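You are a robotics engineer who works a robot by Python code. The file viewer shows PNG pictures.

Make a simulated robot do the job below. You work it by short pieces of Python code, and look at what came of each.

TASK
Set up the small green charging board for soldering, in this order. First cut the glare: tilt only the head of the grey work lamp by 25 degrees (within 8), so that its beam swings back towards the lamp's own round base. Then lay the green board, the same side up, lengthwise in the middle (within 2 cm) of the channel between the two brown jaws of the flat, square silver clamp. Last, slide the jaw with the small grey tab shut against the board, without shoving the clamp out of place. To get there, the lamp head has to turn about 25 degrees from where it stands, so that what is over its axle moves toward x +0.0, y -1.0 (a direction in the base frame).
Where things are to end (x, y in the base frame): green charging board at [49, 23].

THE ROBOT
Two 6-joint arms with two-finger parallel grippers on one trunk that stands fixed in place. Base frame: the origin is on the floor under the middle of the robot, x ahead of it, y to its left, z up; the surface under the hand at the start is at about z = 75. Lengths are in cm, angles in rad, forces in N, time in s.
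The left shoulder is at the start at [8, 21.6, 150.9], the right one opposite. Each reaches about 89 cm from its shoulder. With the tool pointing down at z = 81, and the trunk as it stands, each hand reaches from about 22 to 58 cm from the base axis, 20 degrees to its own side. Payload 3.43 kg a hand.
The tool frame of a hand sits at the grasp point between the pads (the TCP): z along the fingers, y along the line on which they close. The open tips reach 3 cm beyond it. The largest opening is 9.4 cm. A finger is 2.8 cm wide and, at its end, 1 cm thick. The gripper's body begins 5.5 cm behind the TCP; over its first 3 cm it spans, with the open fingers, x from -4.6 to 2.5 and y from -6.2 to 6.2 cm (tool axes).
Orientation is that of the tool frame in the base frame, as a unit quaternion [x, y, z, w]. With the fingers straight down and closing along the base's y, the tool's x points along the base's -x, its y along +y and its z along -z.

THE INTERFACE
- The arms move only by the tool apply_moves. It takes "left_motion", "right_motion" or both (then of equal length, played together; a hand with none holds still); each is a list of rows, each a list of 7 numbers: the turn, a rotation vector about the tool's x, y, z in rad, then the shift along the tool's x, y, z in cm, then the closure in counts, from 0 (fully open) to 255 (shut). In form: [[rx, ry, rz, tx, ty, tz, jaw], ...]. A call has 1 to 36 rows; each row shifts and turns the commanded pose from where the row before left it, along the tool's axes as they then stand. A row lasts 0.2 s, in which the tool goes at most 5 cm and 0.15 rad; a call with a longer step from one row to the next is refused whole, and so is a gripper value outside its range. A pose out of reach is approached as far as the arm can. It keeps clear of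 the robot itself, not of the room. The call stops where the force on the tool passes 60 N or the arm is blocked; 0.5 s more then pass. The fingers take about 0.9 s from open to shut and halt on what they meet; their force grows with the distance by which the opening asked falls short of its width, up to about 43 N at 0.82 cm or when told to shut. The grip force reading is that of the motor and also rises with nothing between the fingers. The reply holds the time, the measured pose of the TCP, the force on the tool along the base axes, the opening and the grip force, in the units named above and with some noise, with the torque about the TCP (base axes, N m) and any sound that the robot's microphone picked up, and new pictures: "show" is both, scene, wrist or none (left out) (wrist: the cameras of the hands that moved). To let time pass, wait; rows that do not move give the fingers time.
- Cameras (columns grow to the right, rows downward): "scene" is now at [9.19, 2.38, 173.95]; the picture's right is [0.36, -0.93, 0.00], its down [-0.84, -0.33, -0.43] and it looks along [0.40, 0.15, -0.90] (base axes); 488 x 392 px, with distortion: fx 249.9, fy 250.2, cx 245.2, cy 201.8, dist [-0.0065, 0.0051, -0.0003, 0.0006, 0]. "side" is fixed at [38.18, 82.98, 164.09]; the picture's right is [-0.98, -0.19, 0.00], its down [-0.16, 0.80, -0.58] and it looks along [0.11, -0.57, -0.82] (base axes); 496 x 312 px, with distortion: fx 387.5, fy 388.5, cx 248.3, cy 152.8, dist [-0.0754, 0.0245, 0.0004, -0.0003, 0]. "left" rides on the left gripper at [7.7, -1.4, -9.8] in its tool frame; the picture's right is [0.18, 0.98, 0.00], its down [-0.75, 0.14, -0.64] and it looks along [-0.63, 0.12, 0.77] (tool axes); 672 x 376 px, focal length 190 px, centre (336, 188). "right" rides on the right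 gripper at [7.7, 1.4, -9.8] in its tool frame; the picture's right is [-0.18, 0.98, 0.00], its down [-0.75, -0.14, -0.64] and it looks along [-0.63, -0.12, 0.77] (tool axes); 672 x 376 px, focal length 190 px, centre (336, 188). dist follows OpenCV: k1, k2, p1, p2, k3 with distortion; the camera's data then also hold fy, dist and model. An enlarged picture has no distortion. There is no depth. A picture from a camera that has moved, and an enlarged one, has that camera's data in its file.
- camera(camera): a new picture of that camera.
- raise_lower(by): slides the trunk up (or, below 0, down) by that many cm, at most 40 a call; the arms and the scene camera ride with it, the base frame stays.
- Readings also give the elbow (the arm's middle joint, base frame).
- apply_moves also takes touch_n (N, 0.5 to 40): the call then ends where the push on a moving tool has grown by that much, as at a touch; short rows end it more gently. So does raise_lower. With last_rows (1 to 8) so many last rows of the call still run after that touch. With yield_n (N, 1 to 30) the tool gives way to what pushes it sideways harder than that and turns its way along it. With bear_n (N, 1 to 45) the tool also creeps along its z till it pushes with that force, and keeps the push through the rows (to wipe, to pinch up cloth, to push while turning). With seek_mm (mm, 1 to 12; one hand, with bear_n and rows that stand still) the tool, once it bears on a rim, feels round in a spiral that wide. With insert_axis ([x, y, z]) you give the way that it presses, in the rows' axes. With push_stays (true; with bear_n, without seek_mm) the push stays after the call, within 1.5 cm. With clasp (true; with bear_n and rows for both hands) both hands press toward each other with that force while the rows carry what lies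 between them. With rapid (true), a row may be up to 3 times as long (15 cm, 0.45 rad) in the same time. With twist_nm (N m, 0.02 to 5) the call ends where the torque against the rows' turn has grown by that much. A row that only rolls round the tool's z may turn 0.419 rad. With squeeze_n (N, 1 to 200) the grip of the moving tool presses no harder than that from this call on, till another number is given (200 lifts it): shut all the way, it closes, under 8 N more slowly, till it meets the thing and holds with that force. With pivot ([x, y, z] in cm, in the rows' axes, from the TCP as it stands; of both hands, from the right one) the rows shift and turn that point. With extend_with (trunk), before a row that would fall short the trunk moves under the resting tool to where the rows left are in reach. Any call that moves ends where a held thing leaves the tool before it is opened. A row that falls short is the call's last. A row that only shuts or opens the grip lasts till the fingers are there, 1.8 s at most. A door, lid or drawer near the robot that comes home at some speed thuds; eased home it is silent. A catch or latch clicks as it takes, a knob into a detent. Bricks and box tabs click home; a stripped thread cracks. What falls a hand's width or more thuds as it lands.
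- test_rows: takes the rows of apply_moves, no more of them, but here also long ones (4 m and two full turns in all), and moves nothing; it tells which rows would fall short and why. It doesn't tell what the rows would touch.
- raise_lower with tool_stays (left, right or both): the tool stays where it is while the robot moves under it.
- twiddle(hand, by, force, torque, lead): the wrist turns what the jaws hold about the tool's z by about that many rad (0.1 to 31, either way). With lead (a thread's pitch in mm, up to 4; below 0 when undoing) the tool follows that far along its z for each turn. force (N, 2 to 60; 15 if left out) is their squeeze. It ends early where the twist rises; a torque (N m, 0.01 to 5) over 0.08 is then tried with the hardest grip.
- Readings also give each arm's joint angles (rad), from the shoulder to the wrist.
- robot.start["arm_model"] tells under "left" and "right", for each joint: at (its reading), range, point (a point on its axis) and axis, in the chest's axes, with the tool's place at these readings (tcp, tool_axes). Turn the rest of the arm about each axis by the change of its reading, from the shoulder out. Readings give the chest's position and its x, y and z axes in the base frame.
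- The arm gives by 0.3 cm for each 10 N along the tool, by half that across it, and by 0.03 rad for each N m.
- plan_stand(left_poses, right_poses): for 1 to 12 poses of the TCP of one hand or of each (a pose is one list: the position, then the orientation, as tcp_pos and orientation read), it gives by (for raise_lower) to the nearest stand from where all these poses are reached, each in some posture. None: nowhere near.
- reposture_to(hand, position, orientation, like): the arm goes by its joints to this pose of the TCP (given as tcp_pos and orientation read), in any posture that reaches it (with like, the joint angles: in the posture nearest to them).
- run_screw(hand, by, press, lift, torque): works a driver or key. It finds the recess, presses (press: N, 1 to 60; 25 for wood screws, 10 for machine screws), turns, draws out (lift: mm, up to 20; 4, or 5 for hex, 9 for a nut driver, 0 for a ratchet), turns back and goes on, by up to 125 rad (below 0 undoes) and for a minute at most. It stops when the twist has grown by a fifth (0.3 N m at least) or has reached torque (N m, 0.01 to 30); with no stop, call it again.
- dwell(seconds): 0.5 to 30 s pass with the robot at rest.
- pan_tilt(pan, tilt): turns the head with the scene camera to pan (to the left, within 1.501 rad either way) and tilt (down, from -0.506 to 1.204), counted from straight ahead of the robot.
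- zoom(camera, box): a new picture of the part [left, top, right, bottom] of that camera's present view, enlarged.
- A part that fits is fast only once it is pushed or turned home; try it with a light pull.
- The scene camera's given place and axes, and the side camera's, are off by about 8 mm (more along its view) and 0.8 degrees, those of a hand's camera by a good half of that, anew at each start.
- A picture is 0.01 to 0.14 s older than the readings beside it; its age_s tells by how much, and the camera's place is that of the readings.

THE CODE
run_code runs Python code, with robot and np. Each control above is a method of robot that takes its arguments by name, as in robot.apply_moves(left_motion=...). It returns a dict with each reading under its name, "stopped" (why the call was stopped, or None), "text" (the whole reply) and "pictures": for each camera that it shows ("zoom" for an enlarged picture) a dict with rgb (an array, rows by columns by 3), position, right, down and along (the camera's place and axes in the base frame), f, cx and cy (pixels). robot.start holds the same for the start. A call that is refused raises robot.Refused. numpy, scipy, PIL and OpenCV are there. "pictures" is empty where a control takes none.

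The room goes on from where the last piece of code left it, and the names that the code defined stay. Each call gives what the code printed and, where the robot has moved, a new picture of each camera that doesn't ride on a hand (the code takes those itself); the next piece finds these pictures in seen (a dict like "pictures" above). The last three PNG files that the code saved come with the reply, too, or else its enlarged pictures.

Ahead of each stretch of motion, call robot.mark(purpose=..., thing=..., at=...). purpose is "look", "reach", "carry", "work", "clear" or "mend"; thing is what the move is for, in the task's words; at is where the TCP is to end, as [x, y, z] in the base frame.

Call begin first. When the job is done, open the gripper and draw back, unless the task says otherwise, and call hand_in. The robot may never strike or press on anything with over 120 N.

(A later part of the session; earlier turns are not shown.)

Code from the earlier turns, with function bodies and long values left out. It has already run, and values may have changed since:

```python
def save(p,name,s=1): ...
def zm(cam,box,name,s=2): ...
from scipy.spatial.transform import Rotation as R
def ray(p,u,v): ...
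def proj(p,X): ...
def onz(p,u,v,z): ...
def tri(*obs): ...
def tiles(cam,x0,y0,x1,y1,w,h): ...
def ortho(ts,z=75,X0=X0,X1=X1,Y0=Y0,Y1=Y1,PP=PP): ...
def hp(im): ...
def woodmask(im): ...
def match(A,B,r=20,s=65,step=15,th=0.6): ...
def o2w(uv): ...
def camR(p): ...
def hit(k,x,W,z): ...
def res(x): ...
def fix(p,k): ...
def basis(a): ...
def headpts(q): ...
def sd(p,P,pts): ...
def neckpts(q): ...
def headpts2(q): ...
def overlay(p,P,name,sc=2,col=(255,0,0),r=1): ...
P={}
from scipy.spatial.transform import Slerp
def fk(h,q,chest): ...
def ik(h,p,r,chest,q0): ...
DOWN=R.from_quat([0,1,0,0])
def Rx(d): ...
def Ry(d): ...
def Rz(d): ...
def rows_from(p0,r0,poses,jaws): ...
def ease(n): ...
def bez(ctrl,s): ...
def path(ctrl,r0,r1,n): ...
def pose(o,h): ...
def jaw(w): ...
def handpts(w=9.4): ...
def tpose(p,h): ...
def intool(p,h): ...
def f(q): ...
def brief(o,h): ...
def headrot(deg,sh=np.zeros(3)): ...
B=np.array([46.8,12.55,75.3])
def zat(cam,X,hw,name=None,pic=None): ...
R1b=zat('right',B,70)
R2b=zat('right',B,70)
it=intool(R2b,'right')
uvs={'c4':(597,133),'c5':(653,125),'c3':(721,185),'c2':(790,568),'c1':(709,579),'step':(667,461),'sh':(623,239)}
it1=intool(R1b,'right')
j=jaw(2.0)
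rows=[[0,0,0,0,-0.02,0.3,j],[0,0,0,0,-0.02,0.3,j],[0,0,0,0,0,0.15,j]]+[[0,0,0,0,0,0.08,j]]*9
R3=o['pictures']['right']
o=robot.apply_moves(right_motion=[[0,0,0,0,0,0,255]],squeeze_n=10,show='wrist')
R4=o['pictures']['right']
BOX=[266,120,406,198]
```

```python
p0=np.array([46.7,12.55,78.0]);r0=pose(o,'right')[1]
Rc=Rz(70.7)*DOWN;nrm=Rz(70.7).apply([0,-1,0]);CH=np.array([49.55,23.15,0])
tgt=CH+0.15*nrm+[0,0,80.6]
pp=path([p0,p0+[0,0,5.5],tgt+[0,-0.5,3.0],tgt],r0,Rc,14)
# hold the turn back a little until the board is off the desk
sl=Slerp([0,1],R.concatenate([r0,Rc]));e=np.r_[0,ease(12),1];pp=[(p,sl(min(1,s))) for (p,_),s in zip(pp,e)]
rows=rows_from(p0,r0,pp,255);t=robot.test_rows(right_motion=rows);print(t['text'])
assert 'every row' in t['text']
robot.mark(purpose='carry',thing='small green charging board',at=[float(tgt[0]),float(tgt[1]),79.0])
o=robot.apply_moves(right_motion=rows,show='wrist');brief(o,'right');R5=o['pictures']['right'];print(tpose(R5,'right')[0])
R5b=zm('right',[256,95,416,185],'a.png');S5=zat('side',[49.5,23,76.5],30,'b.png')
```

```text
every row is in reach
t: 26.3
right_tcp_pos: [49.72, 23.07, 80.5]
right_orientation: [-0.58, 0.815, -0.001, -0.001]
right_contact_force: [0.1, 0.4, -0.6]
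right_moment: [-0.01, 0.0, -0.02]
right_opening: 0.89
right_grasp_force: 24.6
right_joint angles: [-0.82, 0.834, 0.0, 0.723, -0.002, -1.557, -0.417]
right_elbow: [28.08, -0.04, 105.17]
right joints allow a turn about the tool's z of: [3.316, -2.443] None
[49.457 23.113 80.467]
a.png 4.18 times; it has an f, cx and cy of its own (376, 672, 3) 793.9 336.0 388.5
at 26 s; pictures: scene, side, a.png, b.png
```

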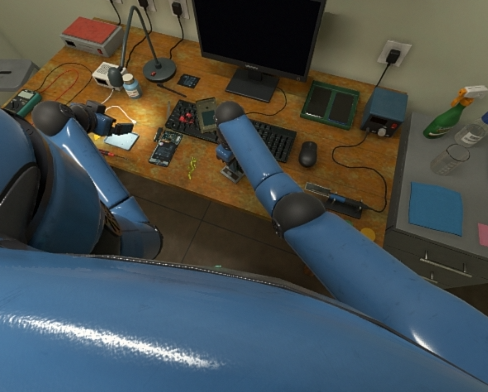

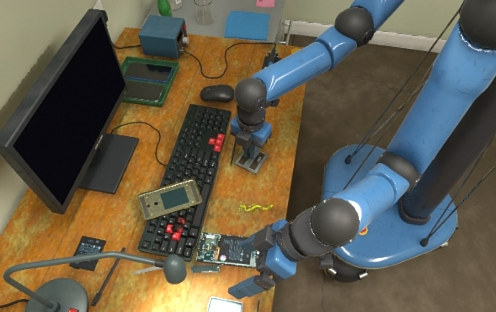

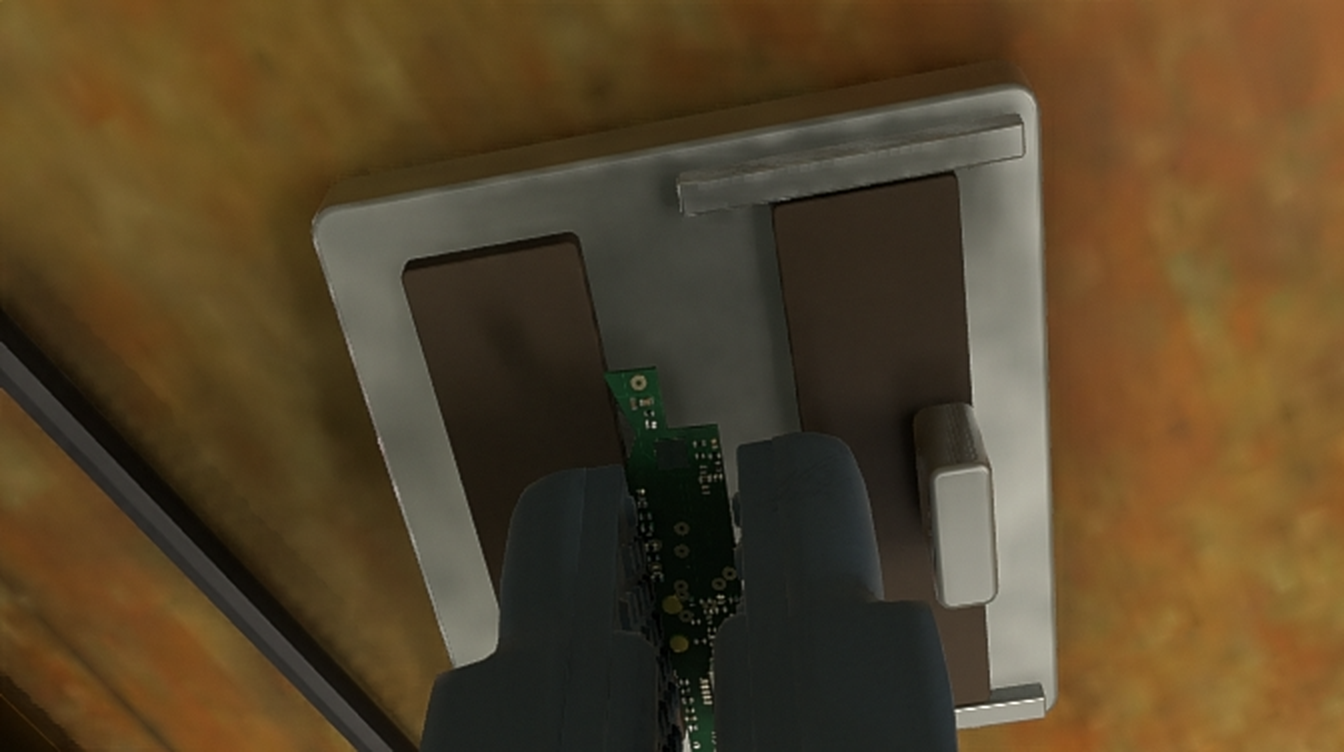

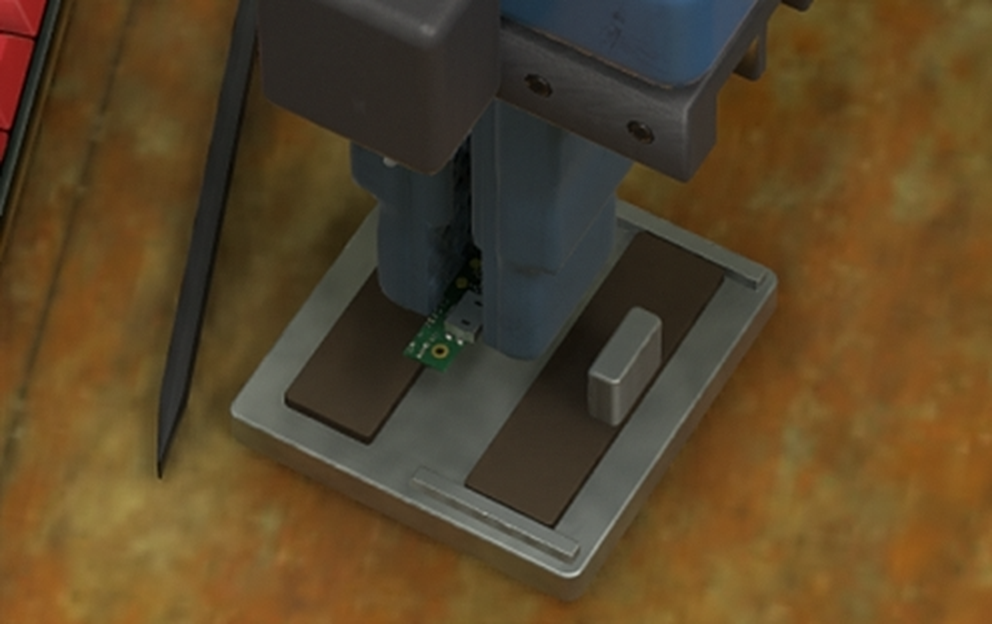

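```python
it=intool(R5b,'right')
print('board',onz(it,604/2,373/2,2.92),onz(it,718/2,427/2,2.92),'tips',onz(it,623/2,464/2,3),onz(it,737/2,445/2,3),'outer',onz(it,858/2,462/2,2.75),onz(it,520/2,495/2,2.75))
for z in(4.4,4.55):
    print(z,{k:onz(it,u/2,v/2,z) for k,(u,v) in {'fix in':(579,243),'fix in2':(604,368),'fix out':(401,272),'mov in':(773,208),'mov in2':(802,430),'mov out':(958,174),'mov out2':(990,700)}.items()})
print('tab',[onz(it,u/2,v/2,3.2) for u,v in((928,470),(991,464),(937,607),(998,600))])
```

```text
board [ 2.091 -0.419  2.92 ] [1.408 0.464 2.92 ] tips [ 1.16  -0.446  3.   ] [1.161 0.597 3.   ] outer [0.935 1.638 2.75 ] [ 1.154 -1.386  2.75 ]
4.4 {'fix in': array([ 2.699, -0.578,  4.4  ]), 'fix in2': array([ 1.463, -0.61 ,  4.4  ]), 'fix out': array([ 2.731, -2.255,  4.4  ]), 'mov in': array([2.694, 1.207, 4.4  ]), 'mov in2': array([0.469, 1.175, 4.4  ]), 'mov out': array([2.696, 2.862, 4.4  ]), 'mov out2': array([-3.212,  2.807,  4.4  ])}
4.55 {'fix in': array([ 2.643, -0.598,  4.55 ]), 'fix in2': array([ 1.395, -0.63 ,  4.55 ]), 'fix out': array([ 2.676, -2.293,  4.55 ]), 'mov in': array([2.639, 1.206, 4.55 ]), 'mov in2': array([0.391, 1.173, 4.55 ]), 'mov out': array([2.641, 2.878, 4.55 ]), 'mov out2': array([-3.33 ,  2.823,  4.55 ])}
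tab [array([0.487, 2.273, 3.2  ]), array([0.445, 2.846, 3.2  ]), array([-1.035,  2.237,  3.2  ]), array([-1.06 ,  2.829,  3.2  ])]
at 26 s; pictures: none, as the robot has not moved
```

```python
rows=[[0,0,0.004,-0.06,0.04,0.45,255],[0,0,0.004,-0.06,0.04,0.45,255],[0,0,0,0,0,0.3,255]]+[[0,0,0,0,0,0.1,255]]*8
o=robot.apply_moves(right_motion=rows,touch_n=2.0,show='wrist');brief(o,'right');R6=o['pictures']['right'];print(tpose(R6,'right')[0])
R6b=zm('right',[256,95,416,185],'a.png');S6=zat('side',[49.5,23,76.5],30,'b.png')
```

```text
t: 28.3
right_tcp_pos: [49.71, 23.05, 79.17]
right_orientation: [-0.576, 0.817, -0.002, -0.001]
right_contact_force: [0.3, -0.6, 0.7]
right_moment: [0.04, 0.02, 0.01]
right_opening: 0.89
right_grasp_force: 25.3
right_joint angles: [-0.822, 0.855, 0.0, 0.634, -0.002, -1.492, -0.405]
right_elbow: [28.34, 0.34, 105.98]
right joints allow a turn about the tool's z of: [3.316, -2.443]
stopped in row 7 (right hand): the force on the tool changed by as much as was asked; the commanded pose now lies on the row's line, as far along as the tool got stopped in row 7 (right hand): the force on the tool changed by as much as was asked; the commanded pose now lies on the row's line, as far along as the tool got
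[49.448 23.113 79.028]
a.png 4.18 times; it has an f, cx and cy of its own (376, 672, 3) 793.9 336.0 388.5
at 28 s; pictures: scene, side, a.png, b.png
```

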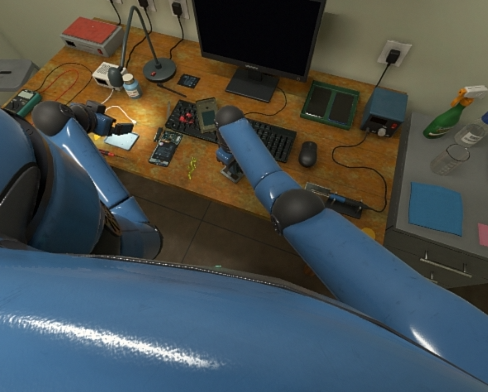

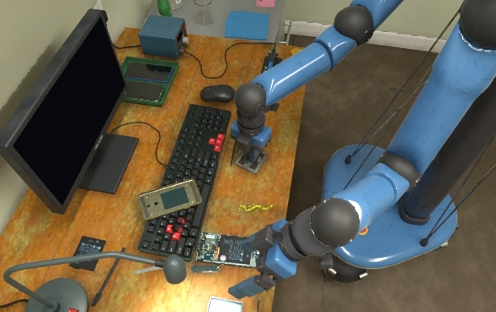

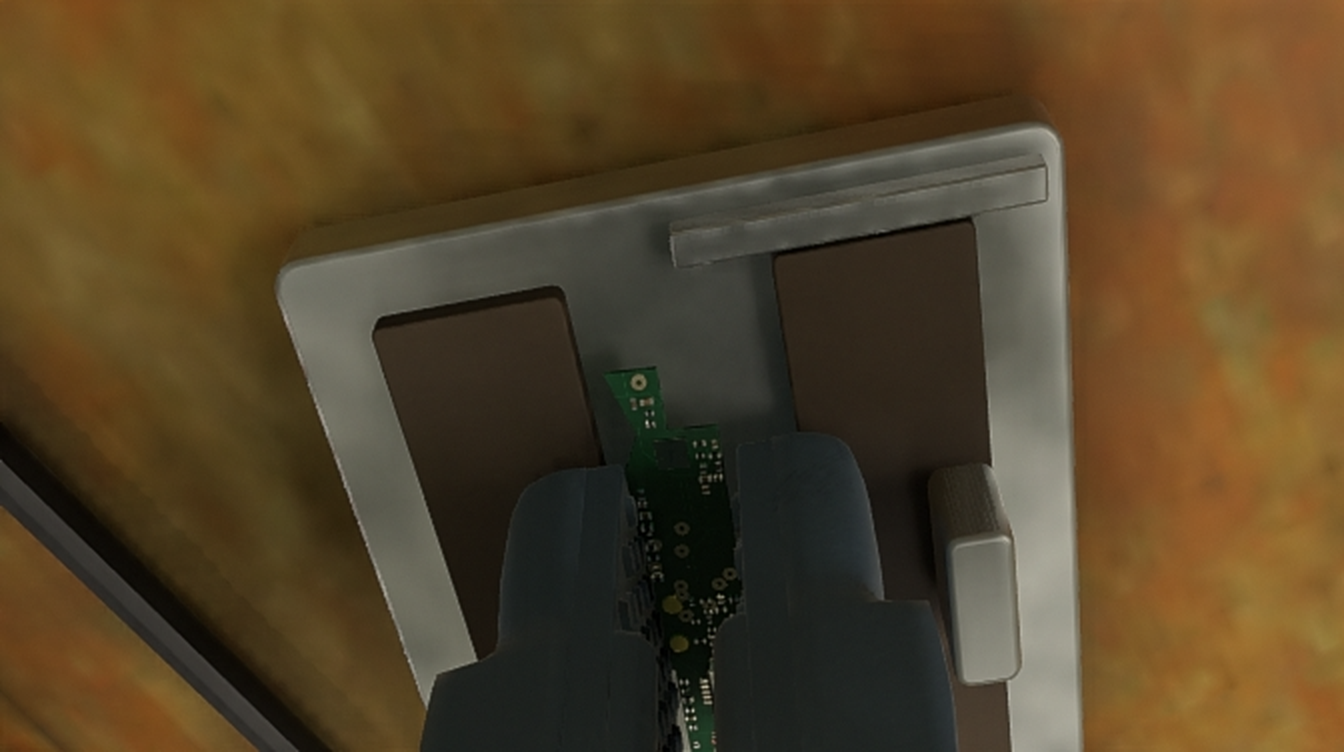

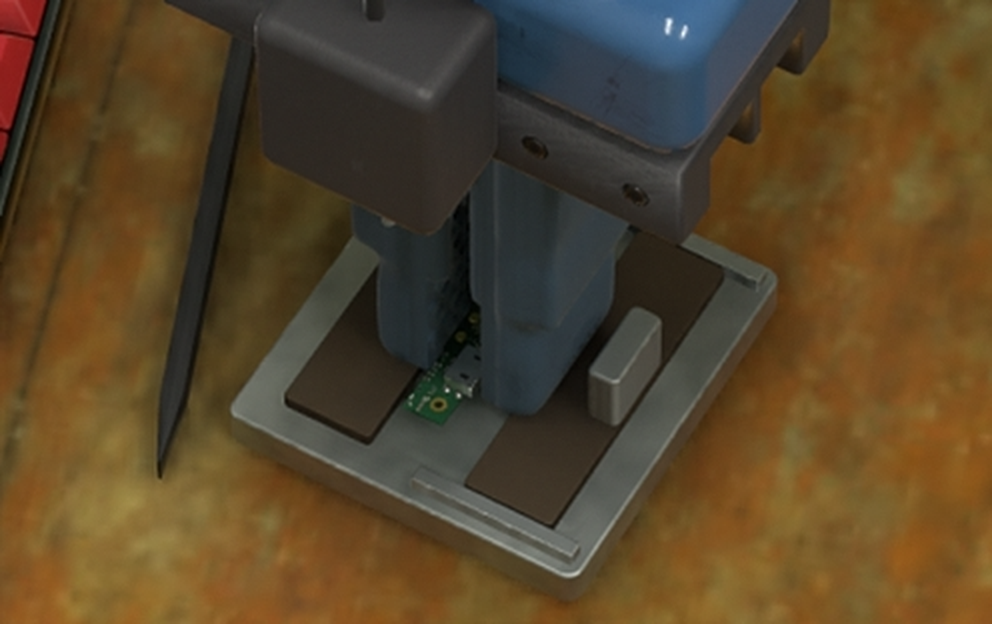

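```python
robot.mark(purpose='clear',thing='small green charging board',at=[49.7,23.1,79.1])
o=robot.apply_moves(right_motion=[[0,0,0,0,0,0,jaw(1.35)]],show='wrist');brief(o,'right')
R7b=zm('right',[256,95,416,185],'a.png');S7=zat('side',[49.5,23,76.5],30,'b.png')
```

```text
t: 29.1
right_tcp_pos: [49.72, 23.06, 79.17]
right_orientation: [-0.576, 0.817, -0.002, -0.001]
right_contact_force: [0.3, -0.5, 1.0]
right_mean force: [-0.49, -0.05, 1.09]
right_moment: [0.01, -0.02, -0.01]
right_opening: 1.39
right_grasp_force: 0.3
right_joint angles: [-0.82, 0.857, 0.0, 0.632, -0.002, -1.491, -0.407]
right_elbow: [28.46, 0.36, 106.0]
right joints allow a turn about the tool's z of: [3.316, -2.443] None
a.png 4.18 times; it has an f, cx and cy of its own (376, 672, 3) 793.9 336.0 388.5
at 29 s; pictures: scene, side, a.png, b.png
```

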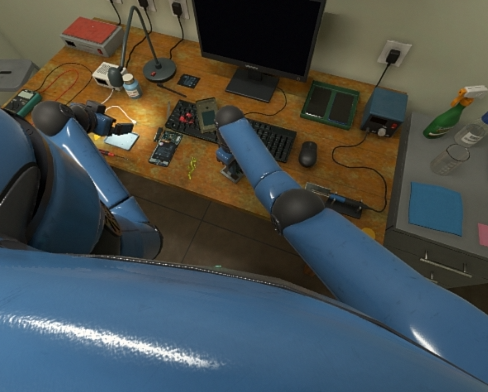

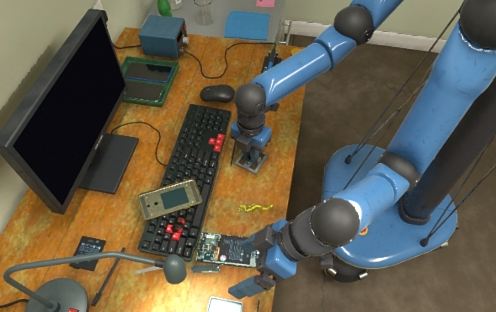

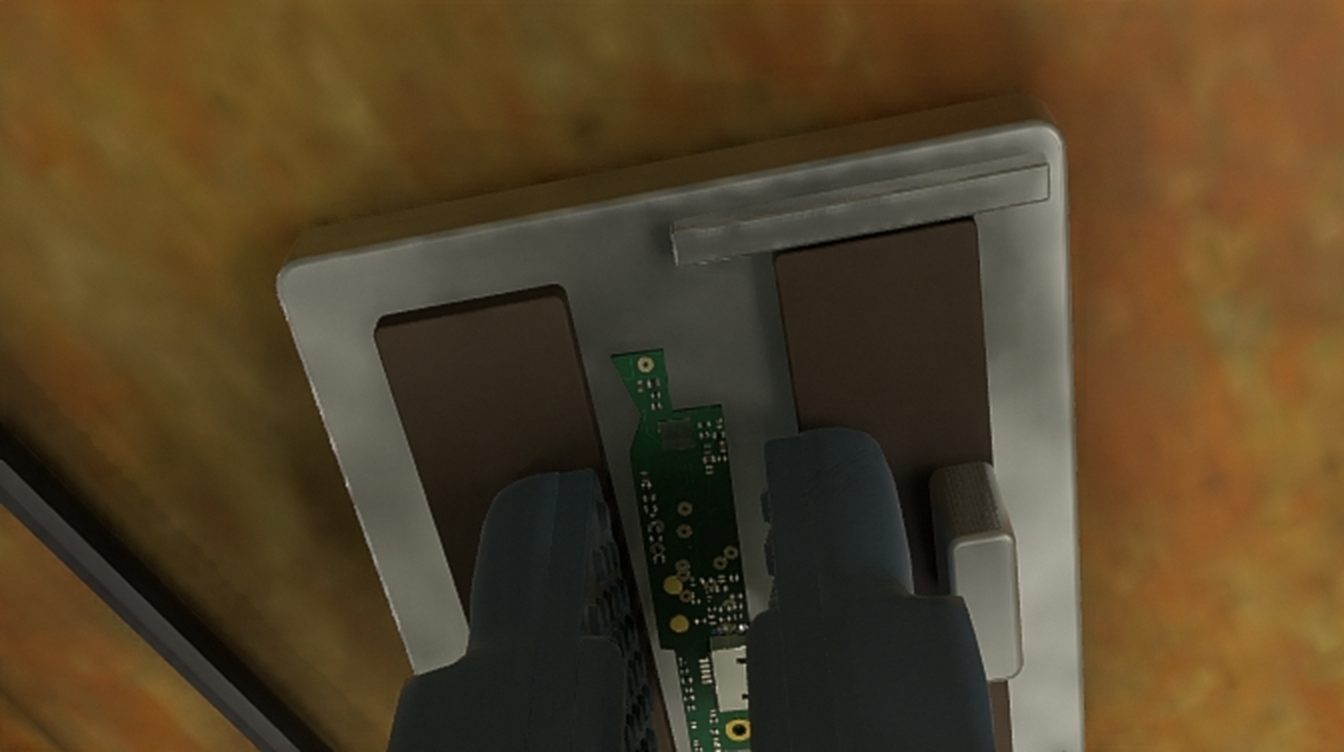

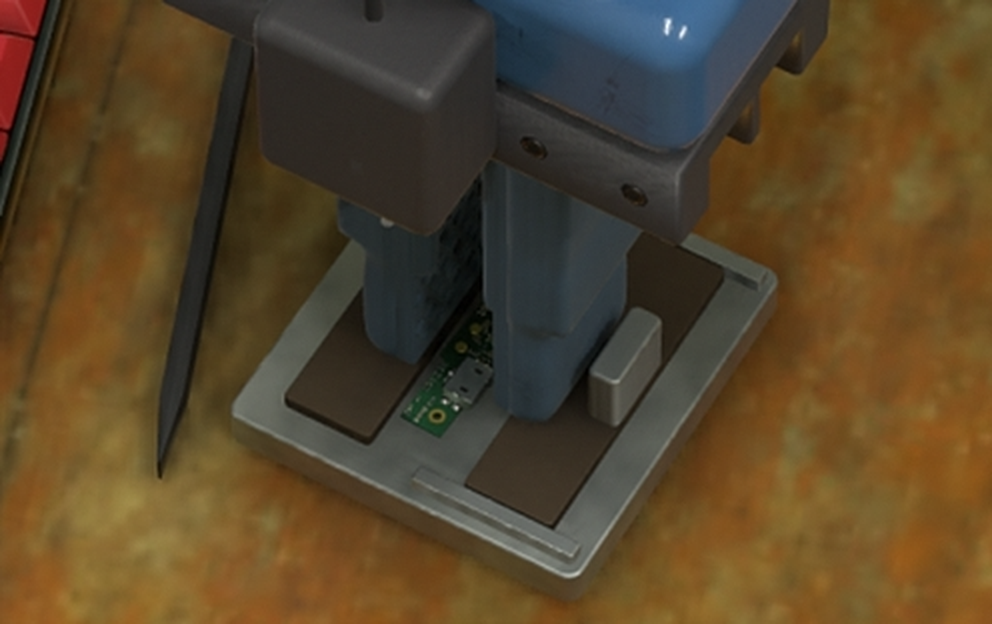

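```python
pn=np.array([49.68,23.07,79.1]);rn=pose(o,'right')[1]
robot.mark(purpose='reach',thing='small grey tab of the sliding jaw',at=[float(v) for v in pn+rn.apply([0,1.3,-0.35])])
rows=[[0,0,0,0,-0.03,-0.7,jaw(1.35)],[0,0,0,0,0.03,-1.0,jaw(1.35)],[0,0,0,0,0.65,-0.3,jaw(2.6)],[0,0,0,0,0.65,0.15,jaw(3.6)]]
o=robot.apply_moves(right_motion=rows,show='wrist');brief(o,'right')
R8b=zm('right',[246,95,406,185],'a.png');S8=zat('side',[49.5,23,76.5],30,'b.png')
```

```text
t: 30.2
right_tcp_pos: [48.46, 23.55, 80.88]
right_orientation: [-0.576, 0.817, -0.002, -0.001]
right_contact_force: [-0.6, 1.1, -0.1]
right_moment: [-0.01, -0.01, 0.0]
right_opening: 3.61
right_grasp_force: 0.1
right_joint angles: [-0.841, 0.806, 0.0, 0.785, -0.002, -1.592, -0.386]
right_elbow: [26.99, 0.03, 104.42]
right joints allow a turn about the tool's z of: [3.316, -2.618] None
a.png 4.18 times; it has an f, cx and cy of its own (376, 672, 3) 793.9 377.8 388.5
at 30 s; pictures: scene, side, a.png, b.png
```

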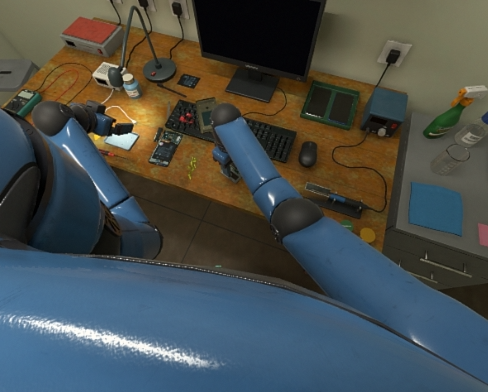

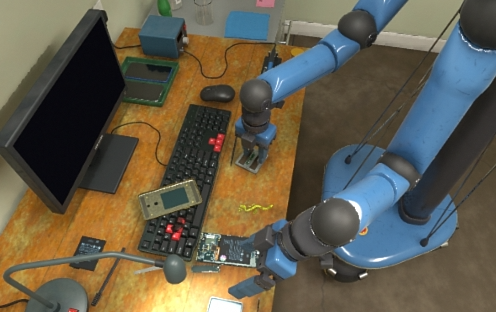

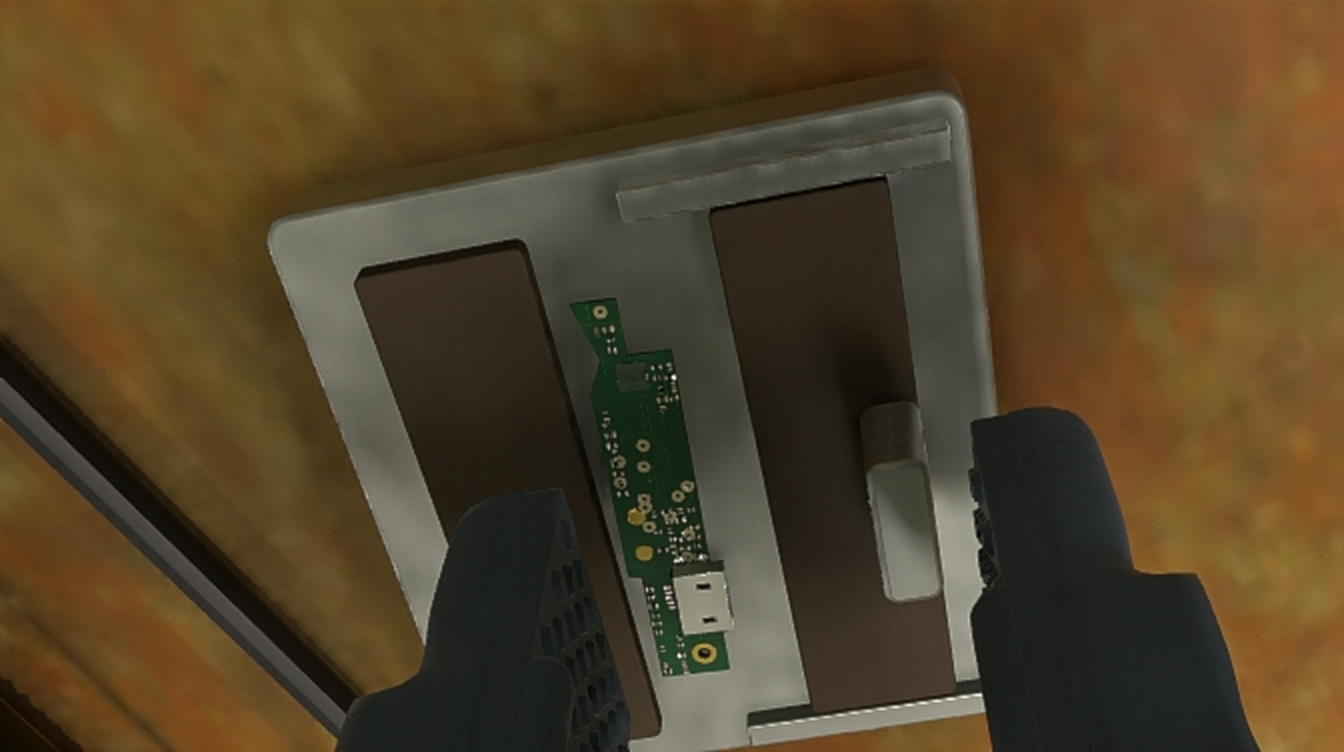

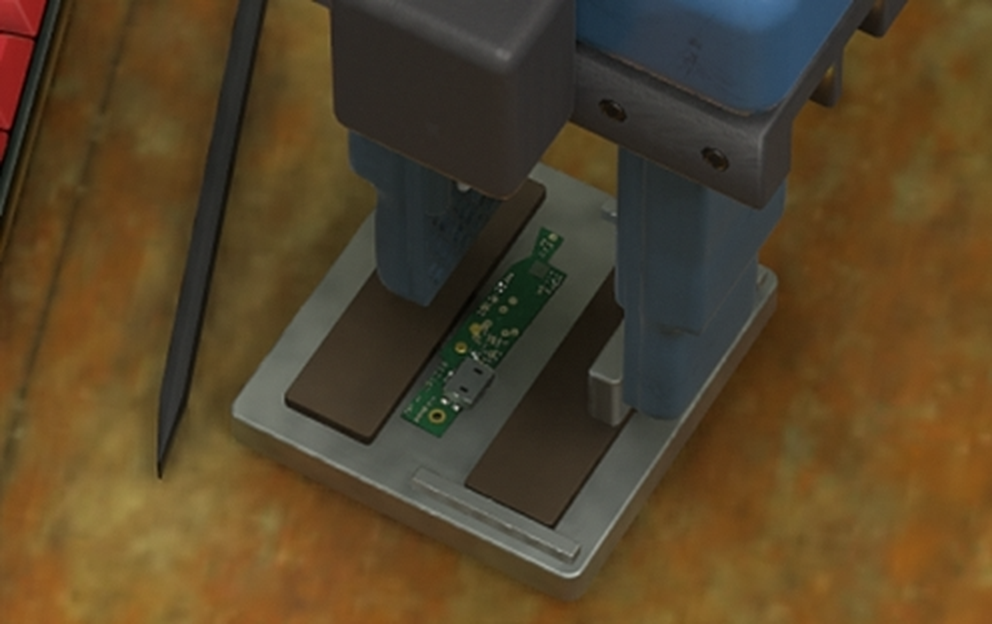

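```python
it=intool(R8b,'right')
print('tips',onz(it,562/2,488/2,3),onz(it,971/2,421/2,3))
z=4.8
print({k:onz(it,u/2,v/2,z) for k,(u,v) in {'fix in':(523,250),'fix in2':(658,728),'mov in':(710,213),'mov in2':(813,712),'mov out':(887,180),'mov out2':(955,692)}.items()})
print('board',{k:onz(it,u/2,v/2,z+dz) for k,(u,v,dz) in {'c4':(570,304,.2),'step':(629,577,.2),'c3':(671,351,.2),'c2':(730,668,.2),'usb':(724,571,-.05),'usb2':(734,627,-.05)}.items()})
print('tab',[onz(it,u/2,v/2,3.5) for u,v in((930,468),(943,590))])
```

```text
tips [ 1.158 -1.796  3.   ] [1.153 1.945 3.   ]
{'fix in': array([ 2.725, -1.937,  4.8  ]), 'fix in2': array([-3.065, -1.95 ,  4.8  ]), 'mov in': array([ 2.748, -0.137,  4.8  ]), 'mov in2': array([-3.158, -0.13 ,  4.8  ]), 'mov out': array([2.751, 1.514, 4.8  ]), 'mov out2': array([-3.166,  1.519,  4.8  ])}
board {'c4': array([ 2.052, -1.679,  5.   ]), 'step': array([-1.102, -1.842,  5.   ]), 'c3': array([ 1.398, -0.815,  5.   ]), 'c2': array([-2.51 , -0.986,  5.   ]), 'usb': array([-1.06 , -0.763,  4.75 ]), 'usb2': array([-1.794, -0.796,  4.75 ])}
tab [array([0.475, 1.543, 3.5  ]), array([-0.9  ,  1.515,  3.5  ])]
at 30 s; pictures: none, as the robot has not moved
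```

```python
j=jaw(3.6)
robot.mark(purpose='work',thing='jaw with the small grey tab',at=[float(v) for v in pn+rn.apply([0,0.05,-0.4])])
rows=[[0,0,0,0,0,0.5,j],[0,0,0,0,-0.03,0.5,j],[0,0,0,0,-0.12,0.4,j]]+[[0,0,0,0,-0.15,0,j]]*5+[[0,0,0,0,-0.1,0,j]]*3
o=robot.apply_moves(right_motion=rows,touch_n=4,show='wrist');brief(o,'right')
R9b=zm('right',[256,95,416,185],'a.png');S9=zat('side',[49.5,23,76.5],30,'b.png')
```

```text
t: 32.8
right_tcp_pos: [49.53, 23.24, 79.55]
right_orientation: [-0.576, 0.817, -0.002, -0.001]
right_contact_force: [1.0, 0.3, -0.2]
right_moment: [0.0, -0.01, 0.01]
right_opening: 3.6
right_grasp_force: 0.0
right_joint angles: [-0.824, 0.843, 0.0, 0.675, -0.002, -1.518, -0.403]
right_elbow: [28.2, 0.05, 105.24]
right joints allow a turn about the tool's z of: [3.316, -2.618] None
a.png 4.18 times; it has an f, cx and cy of its own (376, 672, 3) 793.9 336.0 388.5
at 33 s; pictures: scene, side, a.png, b.png
```

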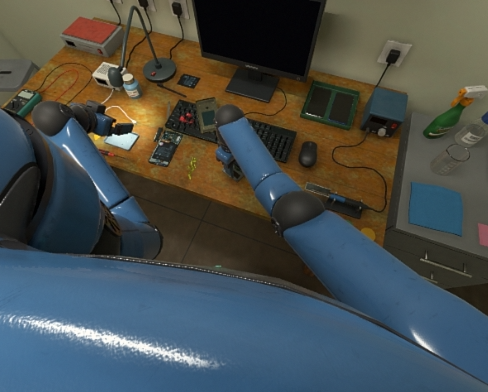

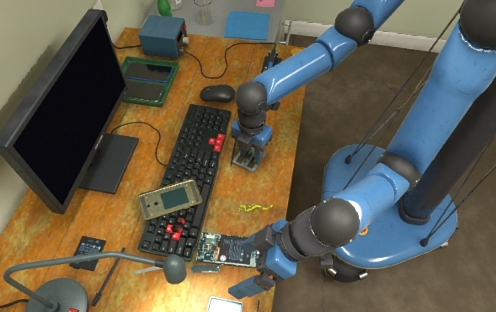

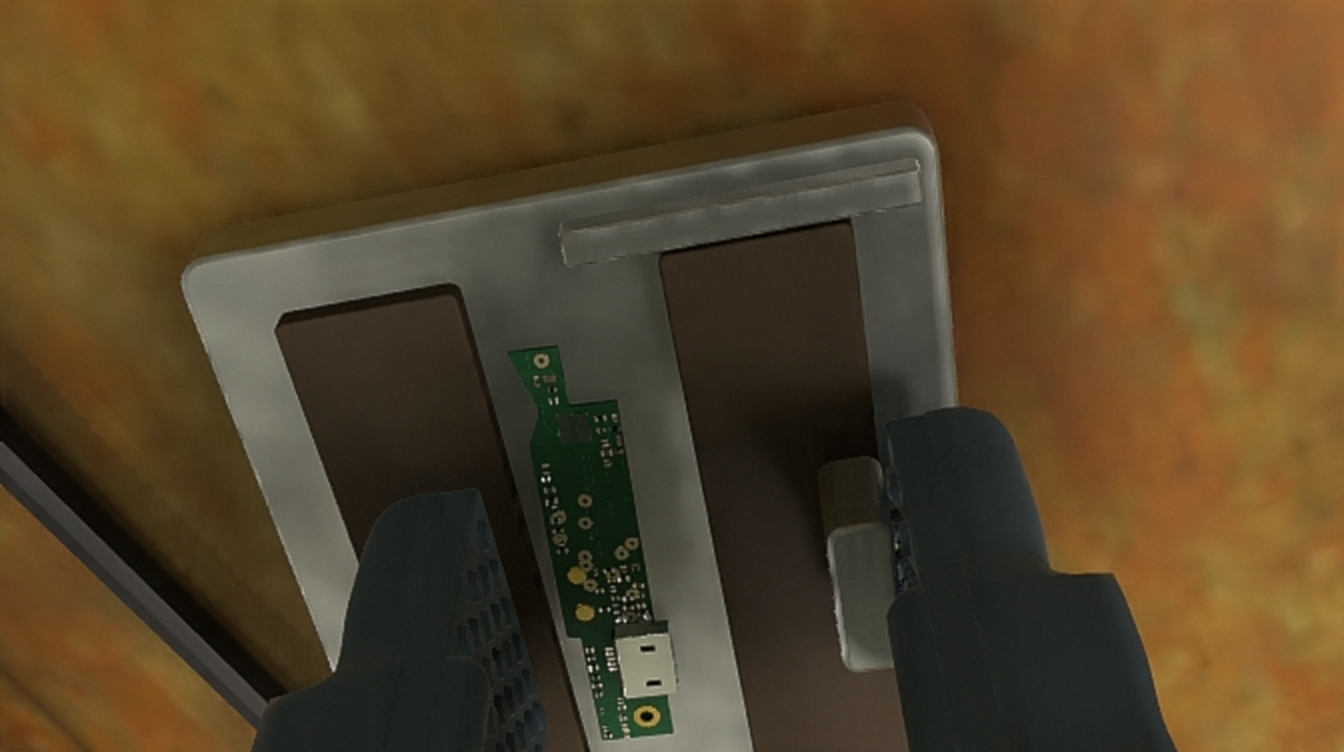

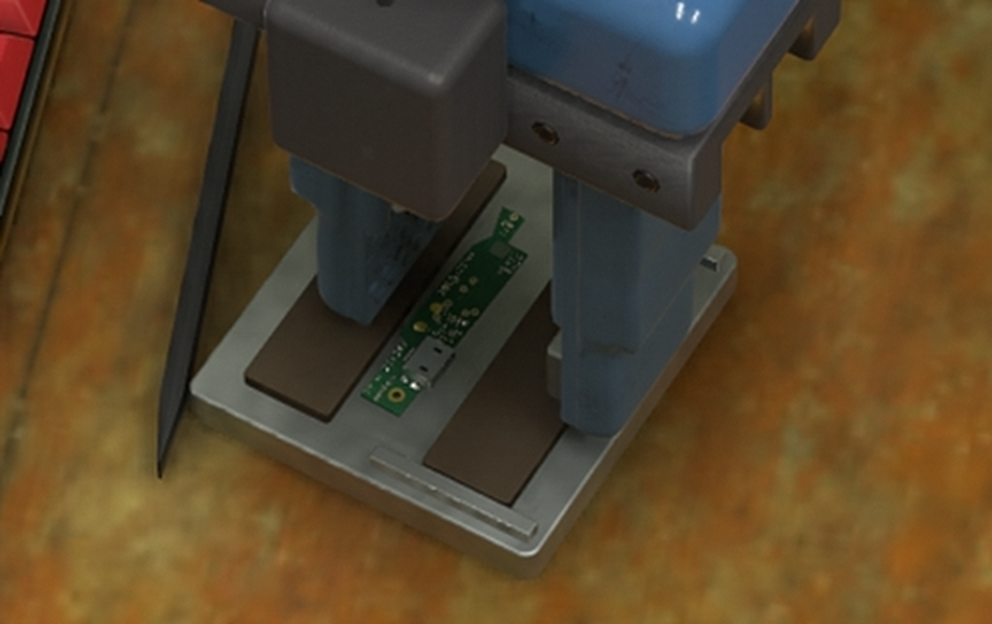

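```python
it=intool(R9b,'right')
print('tips',onz(it,478/2,488/2,3),onz(it,887/2,421/2,3))
z=3.4
print({k:onz(it,u/2,v/2,z) for k,(u,v) in {'fix in':(458,294),'fix out':(275,327),'fix out2':(358,560),'mov in':(660,258),'mov out':(852,222),'mov out2':(877,455)}.items()})
print('plate',onz(it,183/2,285/2,z+.28),onz(it,330/2,668/2,z+.28),onz(it,958/2,405/2,z+.28))
s8,s9=fix(S8,'side'),fix(S9,'side')
print('clamp shift',onz(s9,245/2,376/2,76.28)-onz(s8,285/2,398/2,76.28),onz(s9,511/2,502/2,76.28)-onz(s8,553/2,524/2,76.28))
Z=zm('right',[275,118,335,152],'a.png')
```

```text
tips [ 1.159 -1.801  3.   ] [1.154 1.941 3.   ]
{'fix in': array([ 2.819, -1.575,  3.4  ]), 'fix out': array([ 2.819, -3.239,  3.4  ]), 'fix out2': array([ 0.392, -3.255,  3.4  ]), 'mov in': array([2.814, 0.206, 3.4  ]), 'mov out': array([2.826, 1.851, 3.4  ]), 'mov out2': array([0.615, 1.835, 3.4  ])}
plate [ 3.23  -4.002  3.68 ] [-0.984 -4.047  3.68 ] [0.838 2.636 3.68 ]
clamp shift [ 0.748 -0.312  0.   ] [ 0.757 -0.297  0.   ]
a.png 11.06 times; it has an f, cx and cy of its own (376, 672, 3) 2101.6 678.8 774.1
at 33 s; pictures: a.png
```

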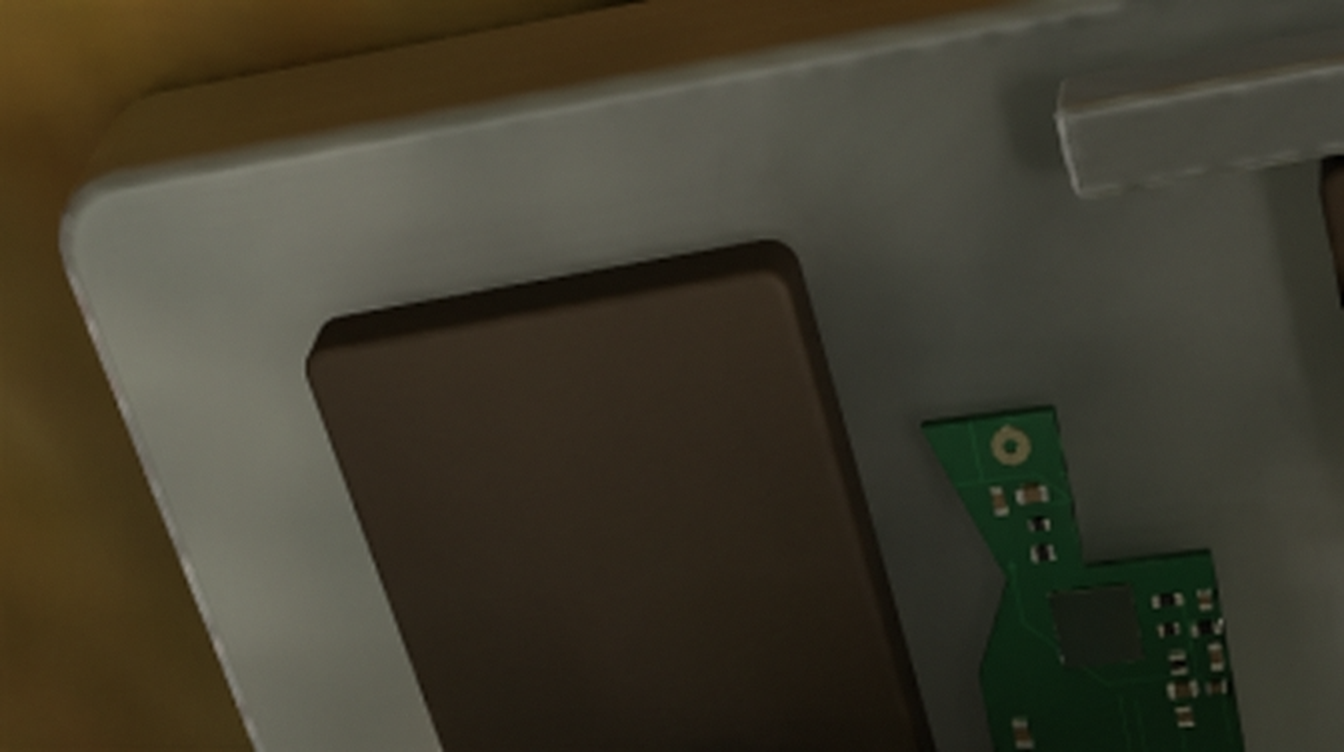

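```python
j=jaw(5.7);pn,rn=pose(o,'right')
robot.mark(purpose='mend',thing='silver clamp and its jaw with the small grey tab',at=[float(v) for v in pn+rn.apply([0,-0.67,0.65])])
rows=[[0,0,0,0,0,0,j],[0,0,0,0,-0.35,0.05,j],[0,0,0,0,-0.32,0.1,j],[0,0,0,0,0,0.15,j]]+[[0,0,0,0,0,0.1,j]]*8
o=robot.apply_moves(right_motion=rows,touch_n=2.0,show='wrist');brief(o,'right')
R10b=zm('right',[256,95,416,185],'a.png');S10=zat('side',[49.5,23,76.5],30,'b.png')
```

```text
t: 36.0
right_tcp_pos: [50.24, 22.89, 78.81]
right_orientation: [-0.576, 0.817, -0.001, -0.001]
right_contact_force: [-0.2, 0.1, 0.8]
right_moment: [0.0, 0.01, -0.02]
right_opening: 5.67
right_grasp_force: 0.1
right_joint angles: [-0.812, 0.874, 0.0, 0.588, 0.0, -1.463, -0.415]
right_elbow: [28.64, 0.2, 106.15]
right joints allow a turn about the tool's z of: [3.316, -2.443]
stopped in row 11 (right hand): the force on the tool changed by as much as was asked; the commanded pose now lies on the row's line, as far along as the tool got stopped in row 11 (right hand): the force on the tool changed by as much as was asked; the commanded pose now lies on the row's line, as far along as the tool got
a.png 4.18 times; it has an f, cx and cy of its own (376, 672, 3) 793.9 336.0 388.5
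at 36 s; pictures: scene, side, a.png, b.png
```

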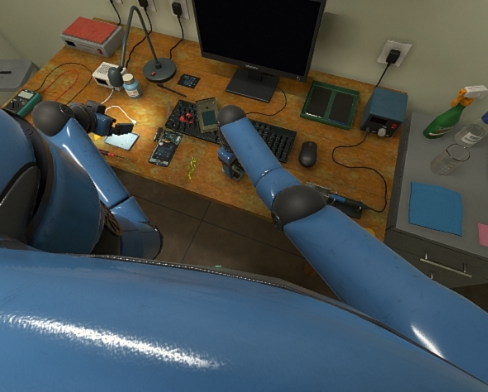

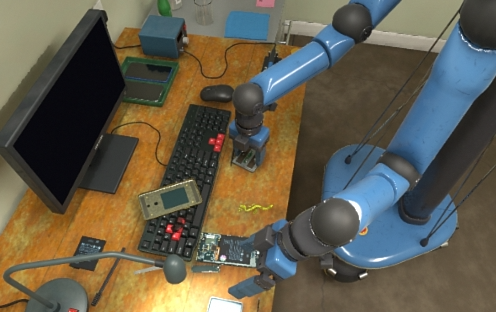

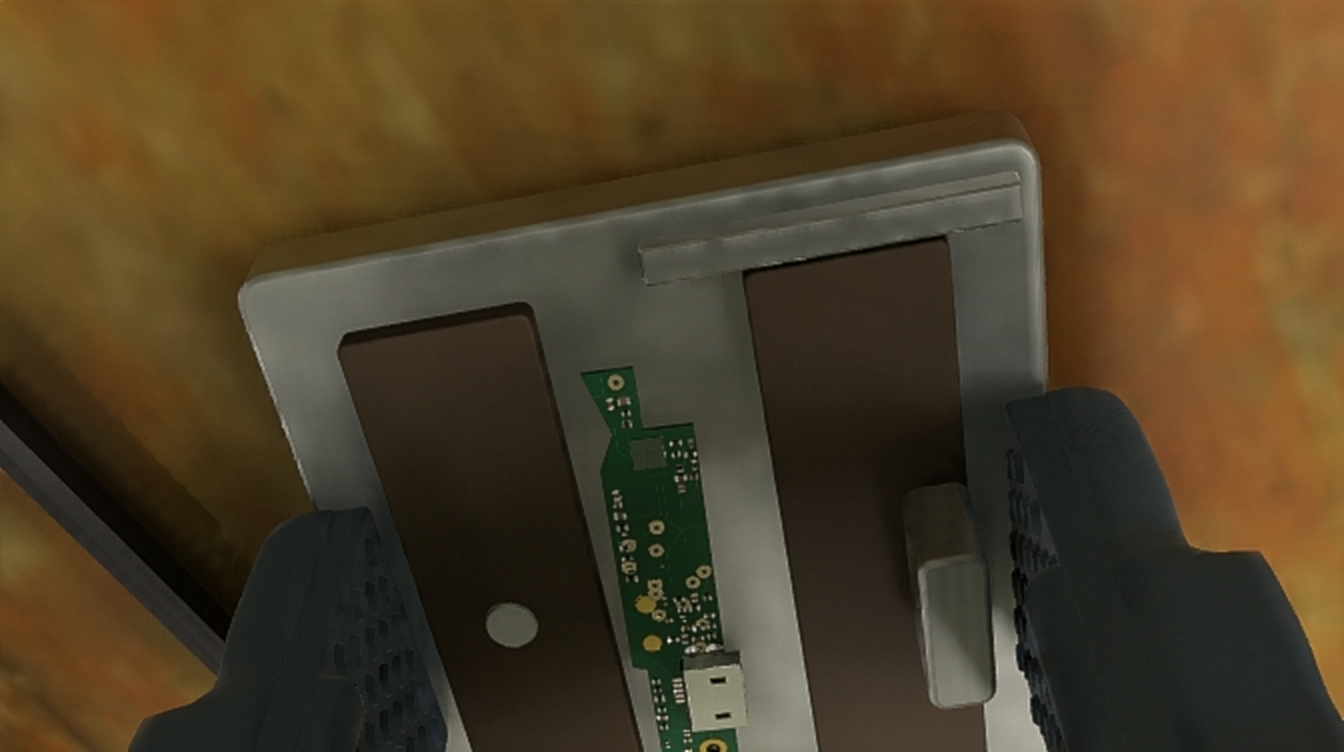

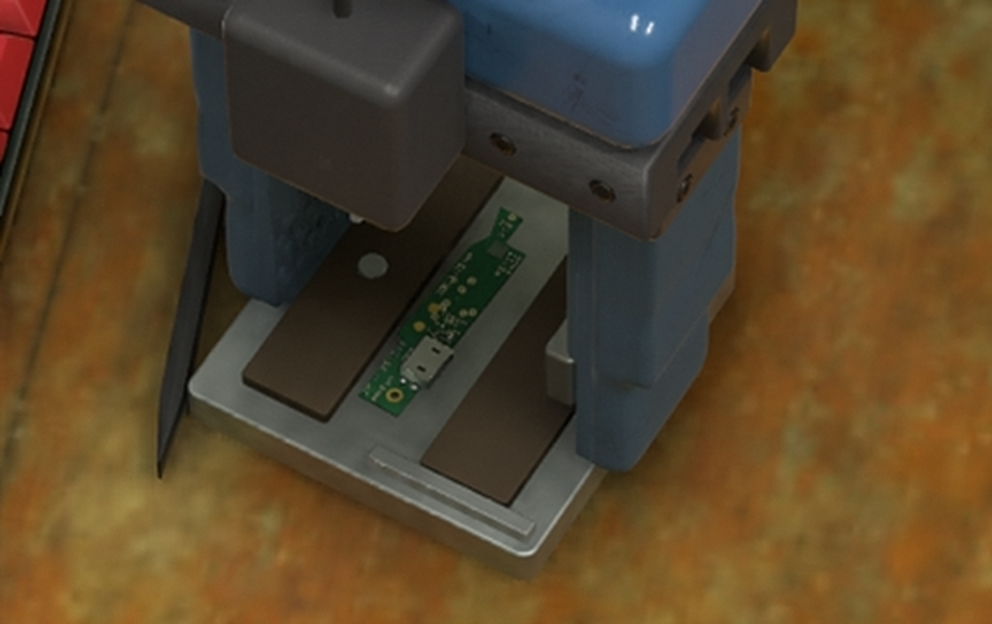

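```python
pn,rn=pose(o,'right')
robot.mark(purpose='work',thing='jaw with the small grey tab',at=[float(v) for v in pn+rn.apply([0,0.32,-0.06])])
rows=[[0,0,0,0,0.0,-0.06,jaw(5.35)],[0,0,0,0,0.06,0,jaw(5.0)],[0,0,0,0,0.13,0,jaw(4.65)],[0,0,0,0,0.13,0,jaw(4.3)],[0,0,0,0,0,0,255]]
o=robot.apply_moves(right_motion=rows,squeeze_n=7,show='wrist');brief(o,'right')
R11b=zm('right',[256,105,416,195],'a.png');S11=zat('side',[49.5,23,76.5],30,'b.png')
```

```text
t: 38.3
right_tcp_pos: [49.91, 23.14, 78.93]
right_orientation: [-0.576, 0.817, -0.002, -0.001]
right_contact_force: [-0.9, -0.1, 1.9]
right_moment: [-0.01, 0.0, 0.01]
right_opening: 4.34
right_grasp_force: 8.6
right_joint angles: [-0.819, 0.862, 0.0, 0.614, -0.002, -1.478, -0.408]
right_elbow: [28.72, 0.38, 106.05]
right joints allow a turn about the tool's z of: [3.316, -2.443] None
a.png 4.18 times; it has an f, cx and cy of its own (376, 672, 3) 793.9 336.0 346.8
at 38 s; pictures: scene, side, a.png, b.png
```

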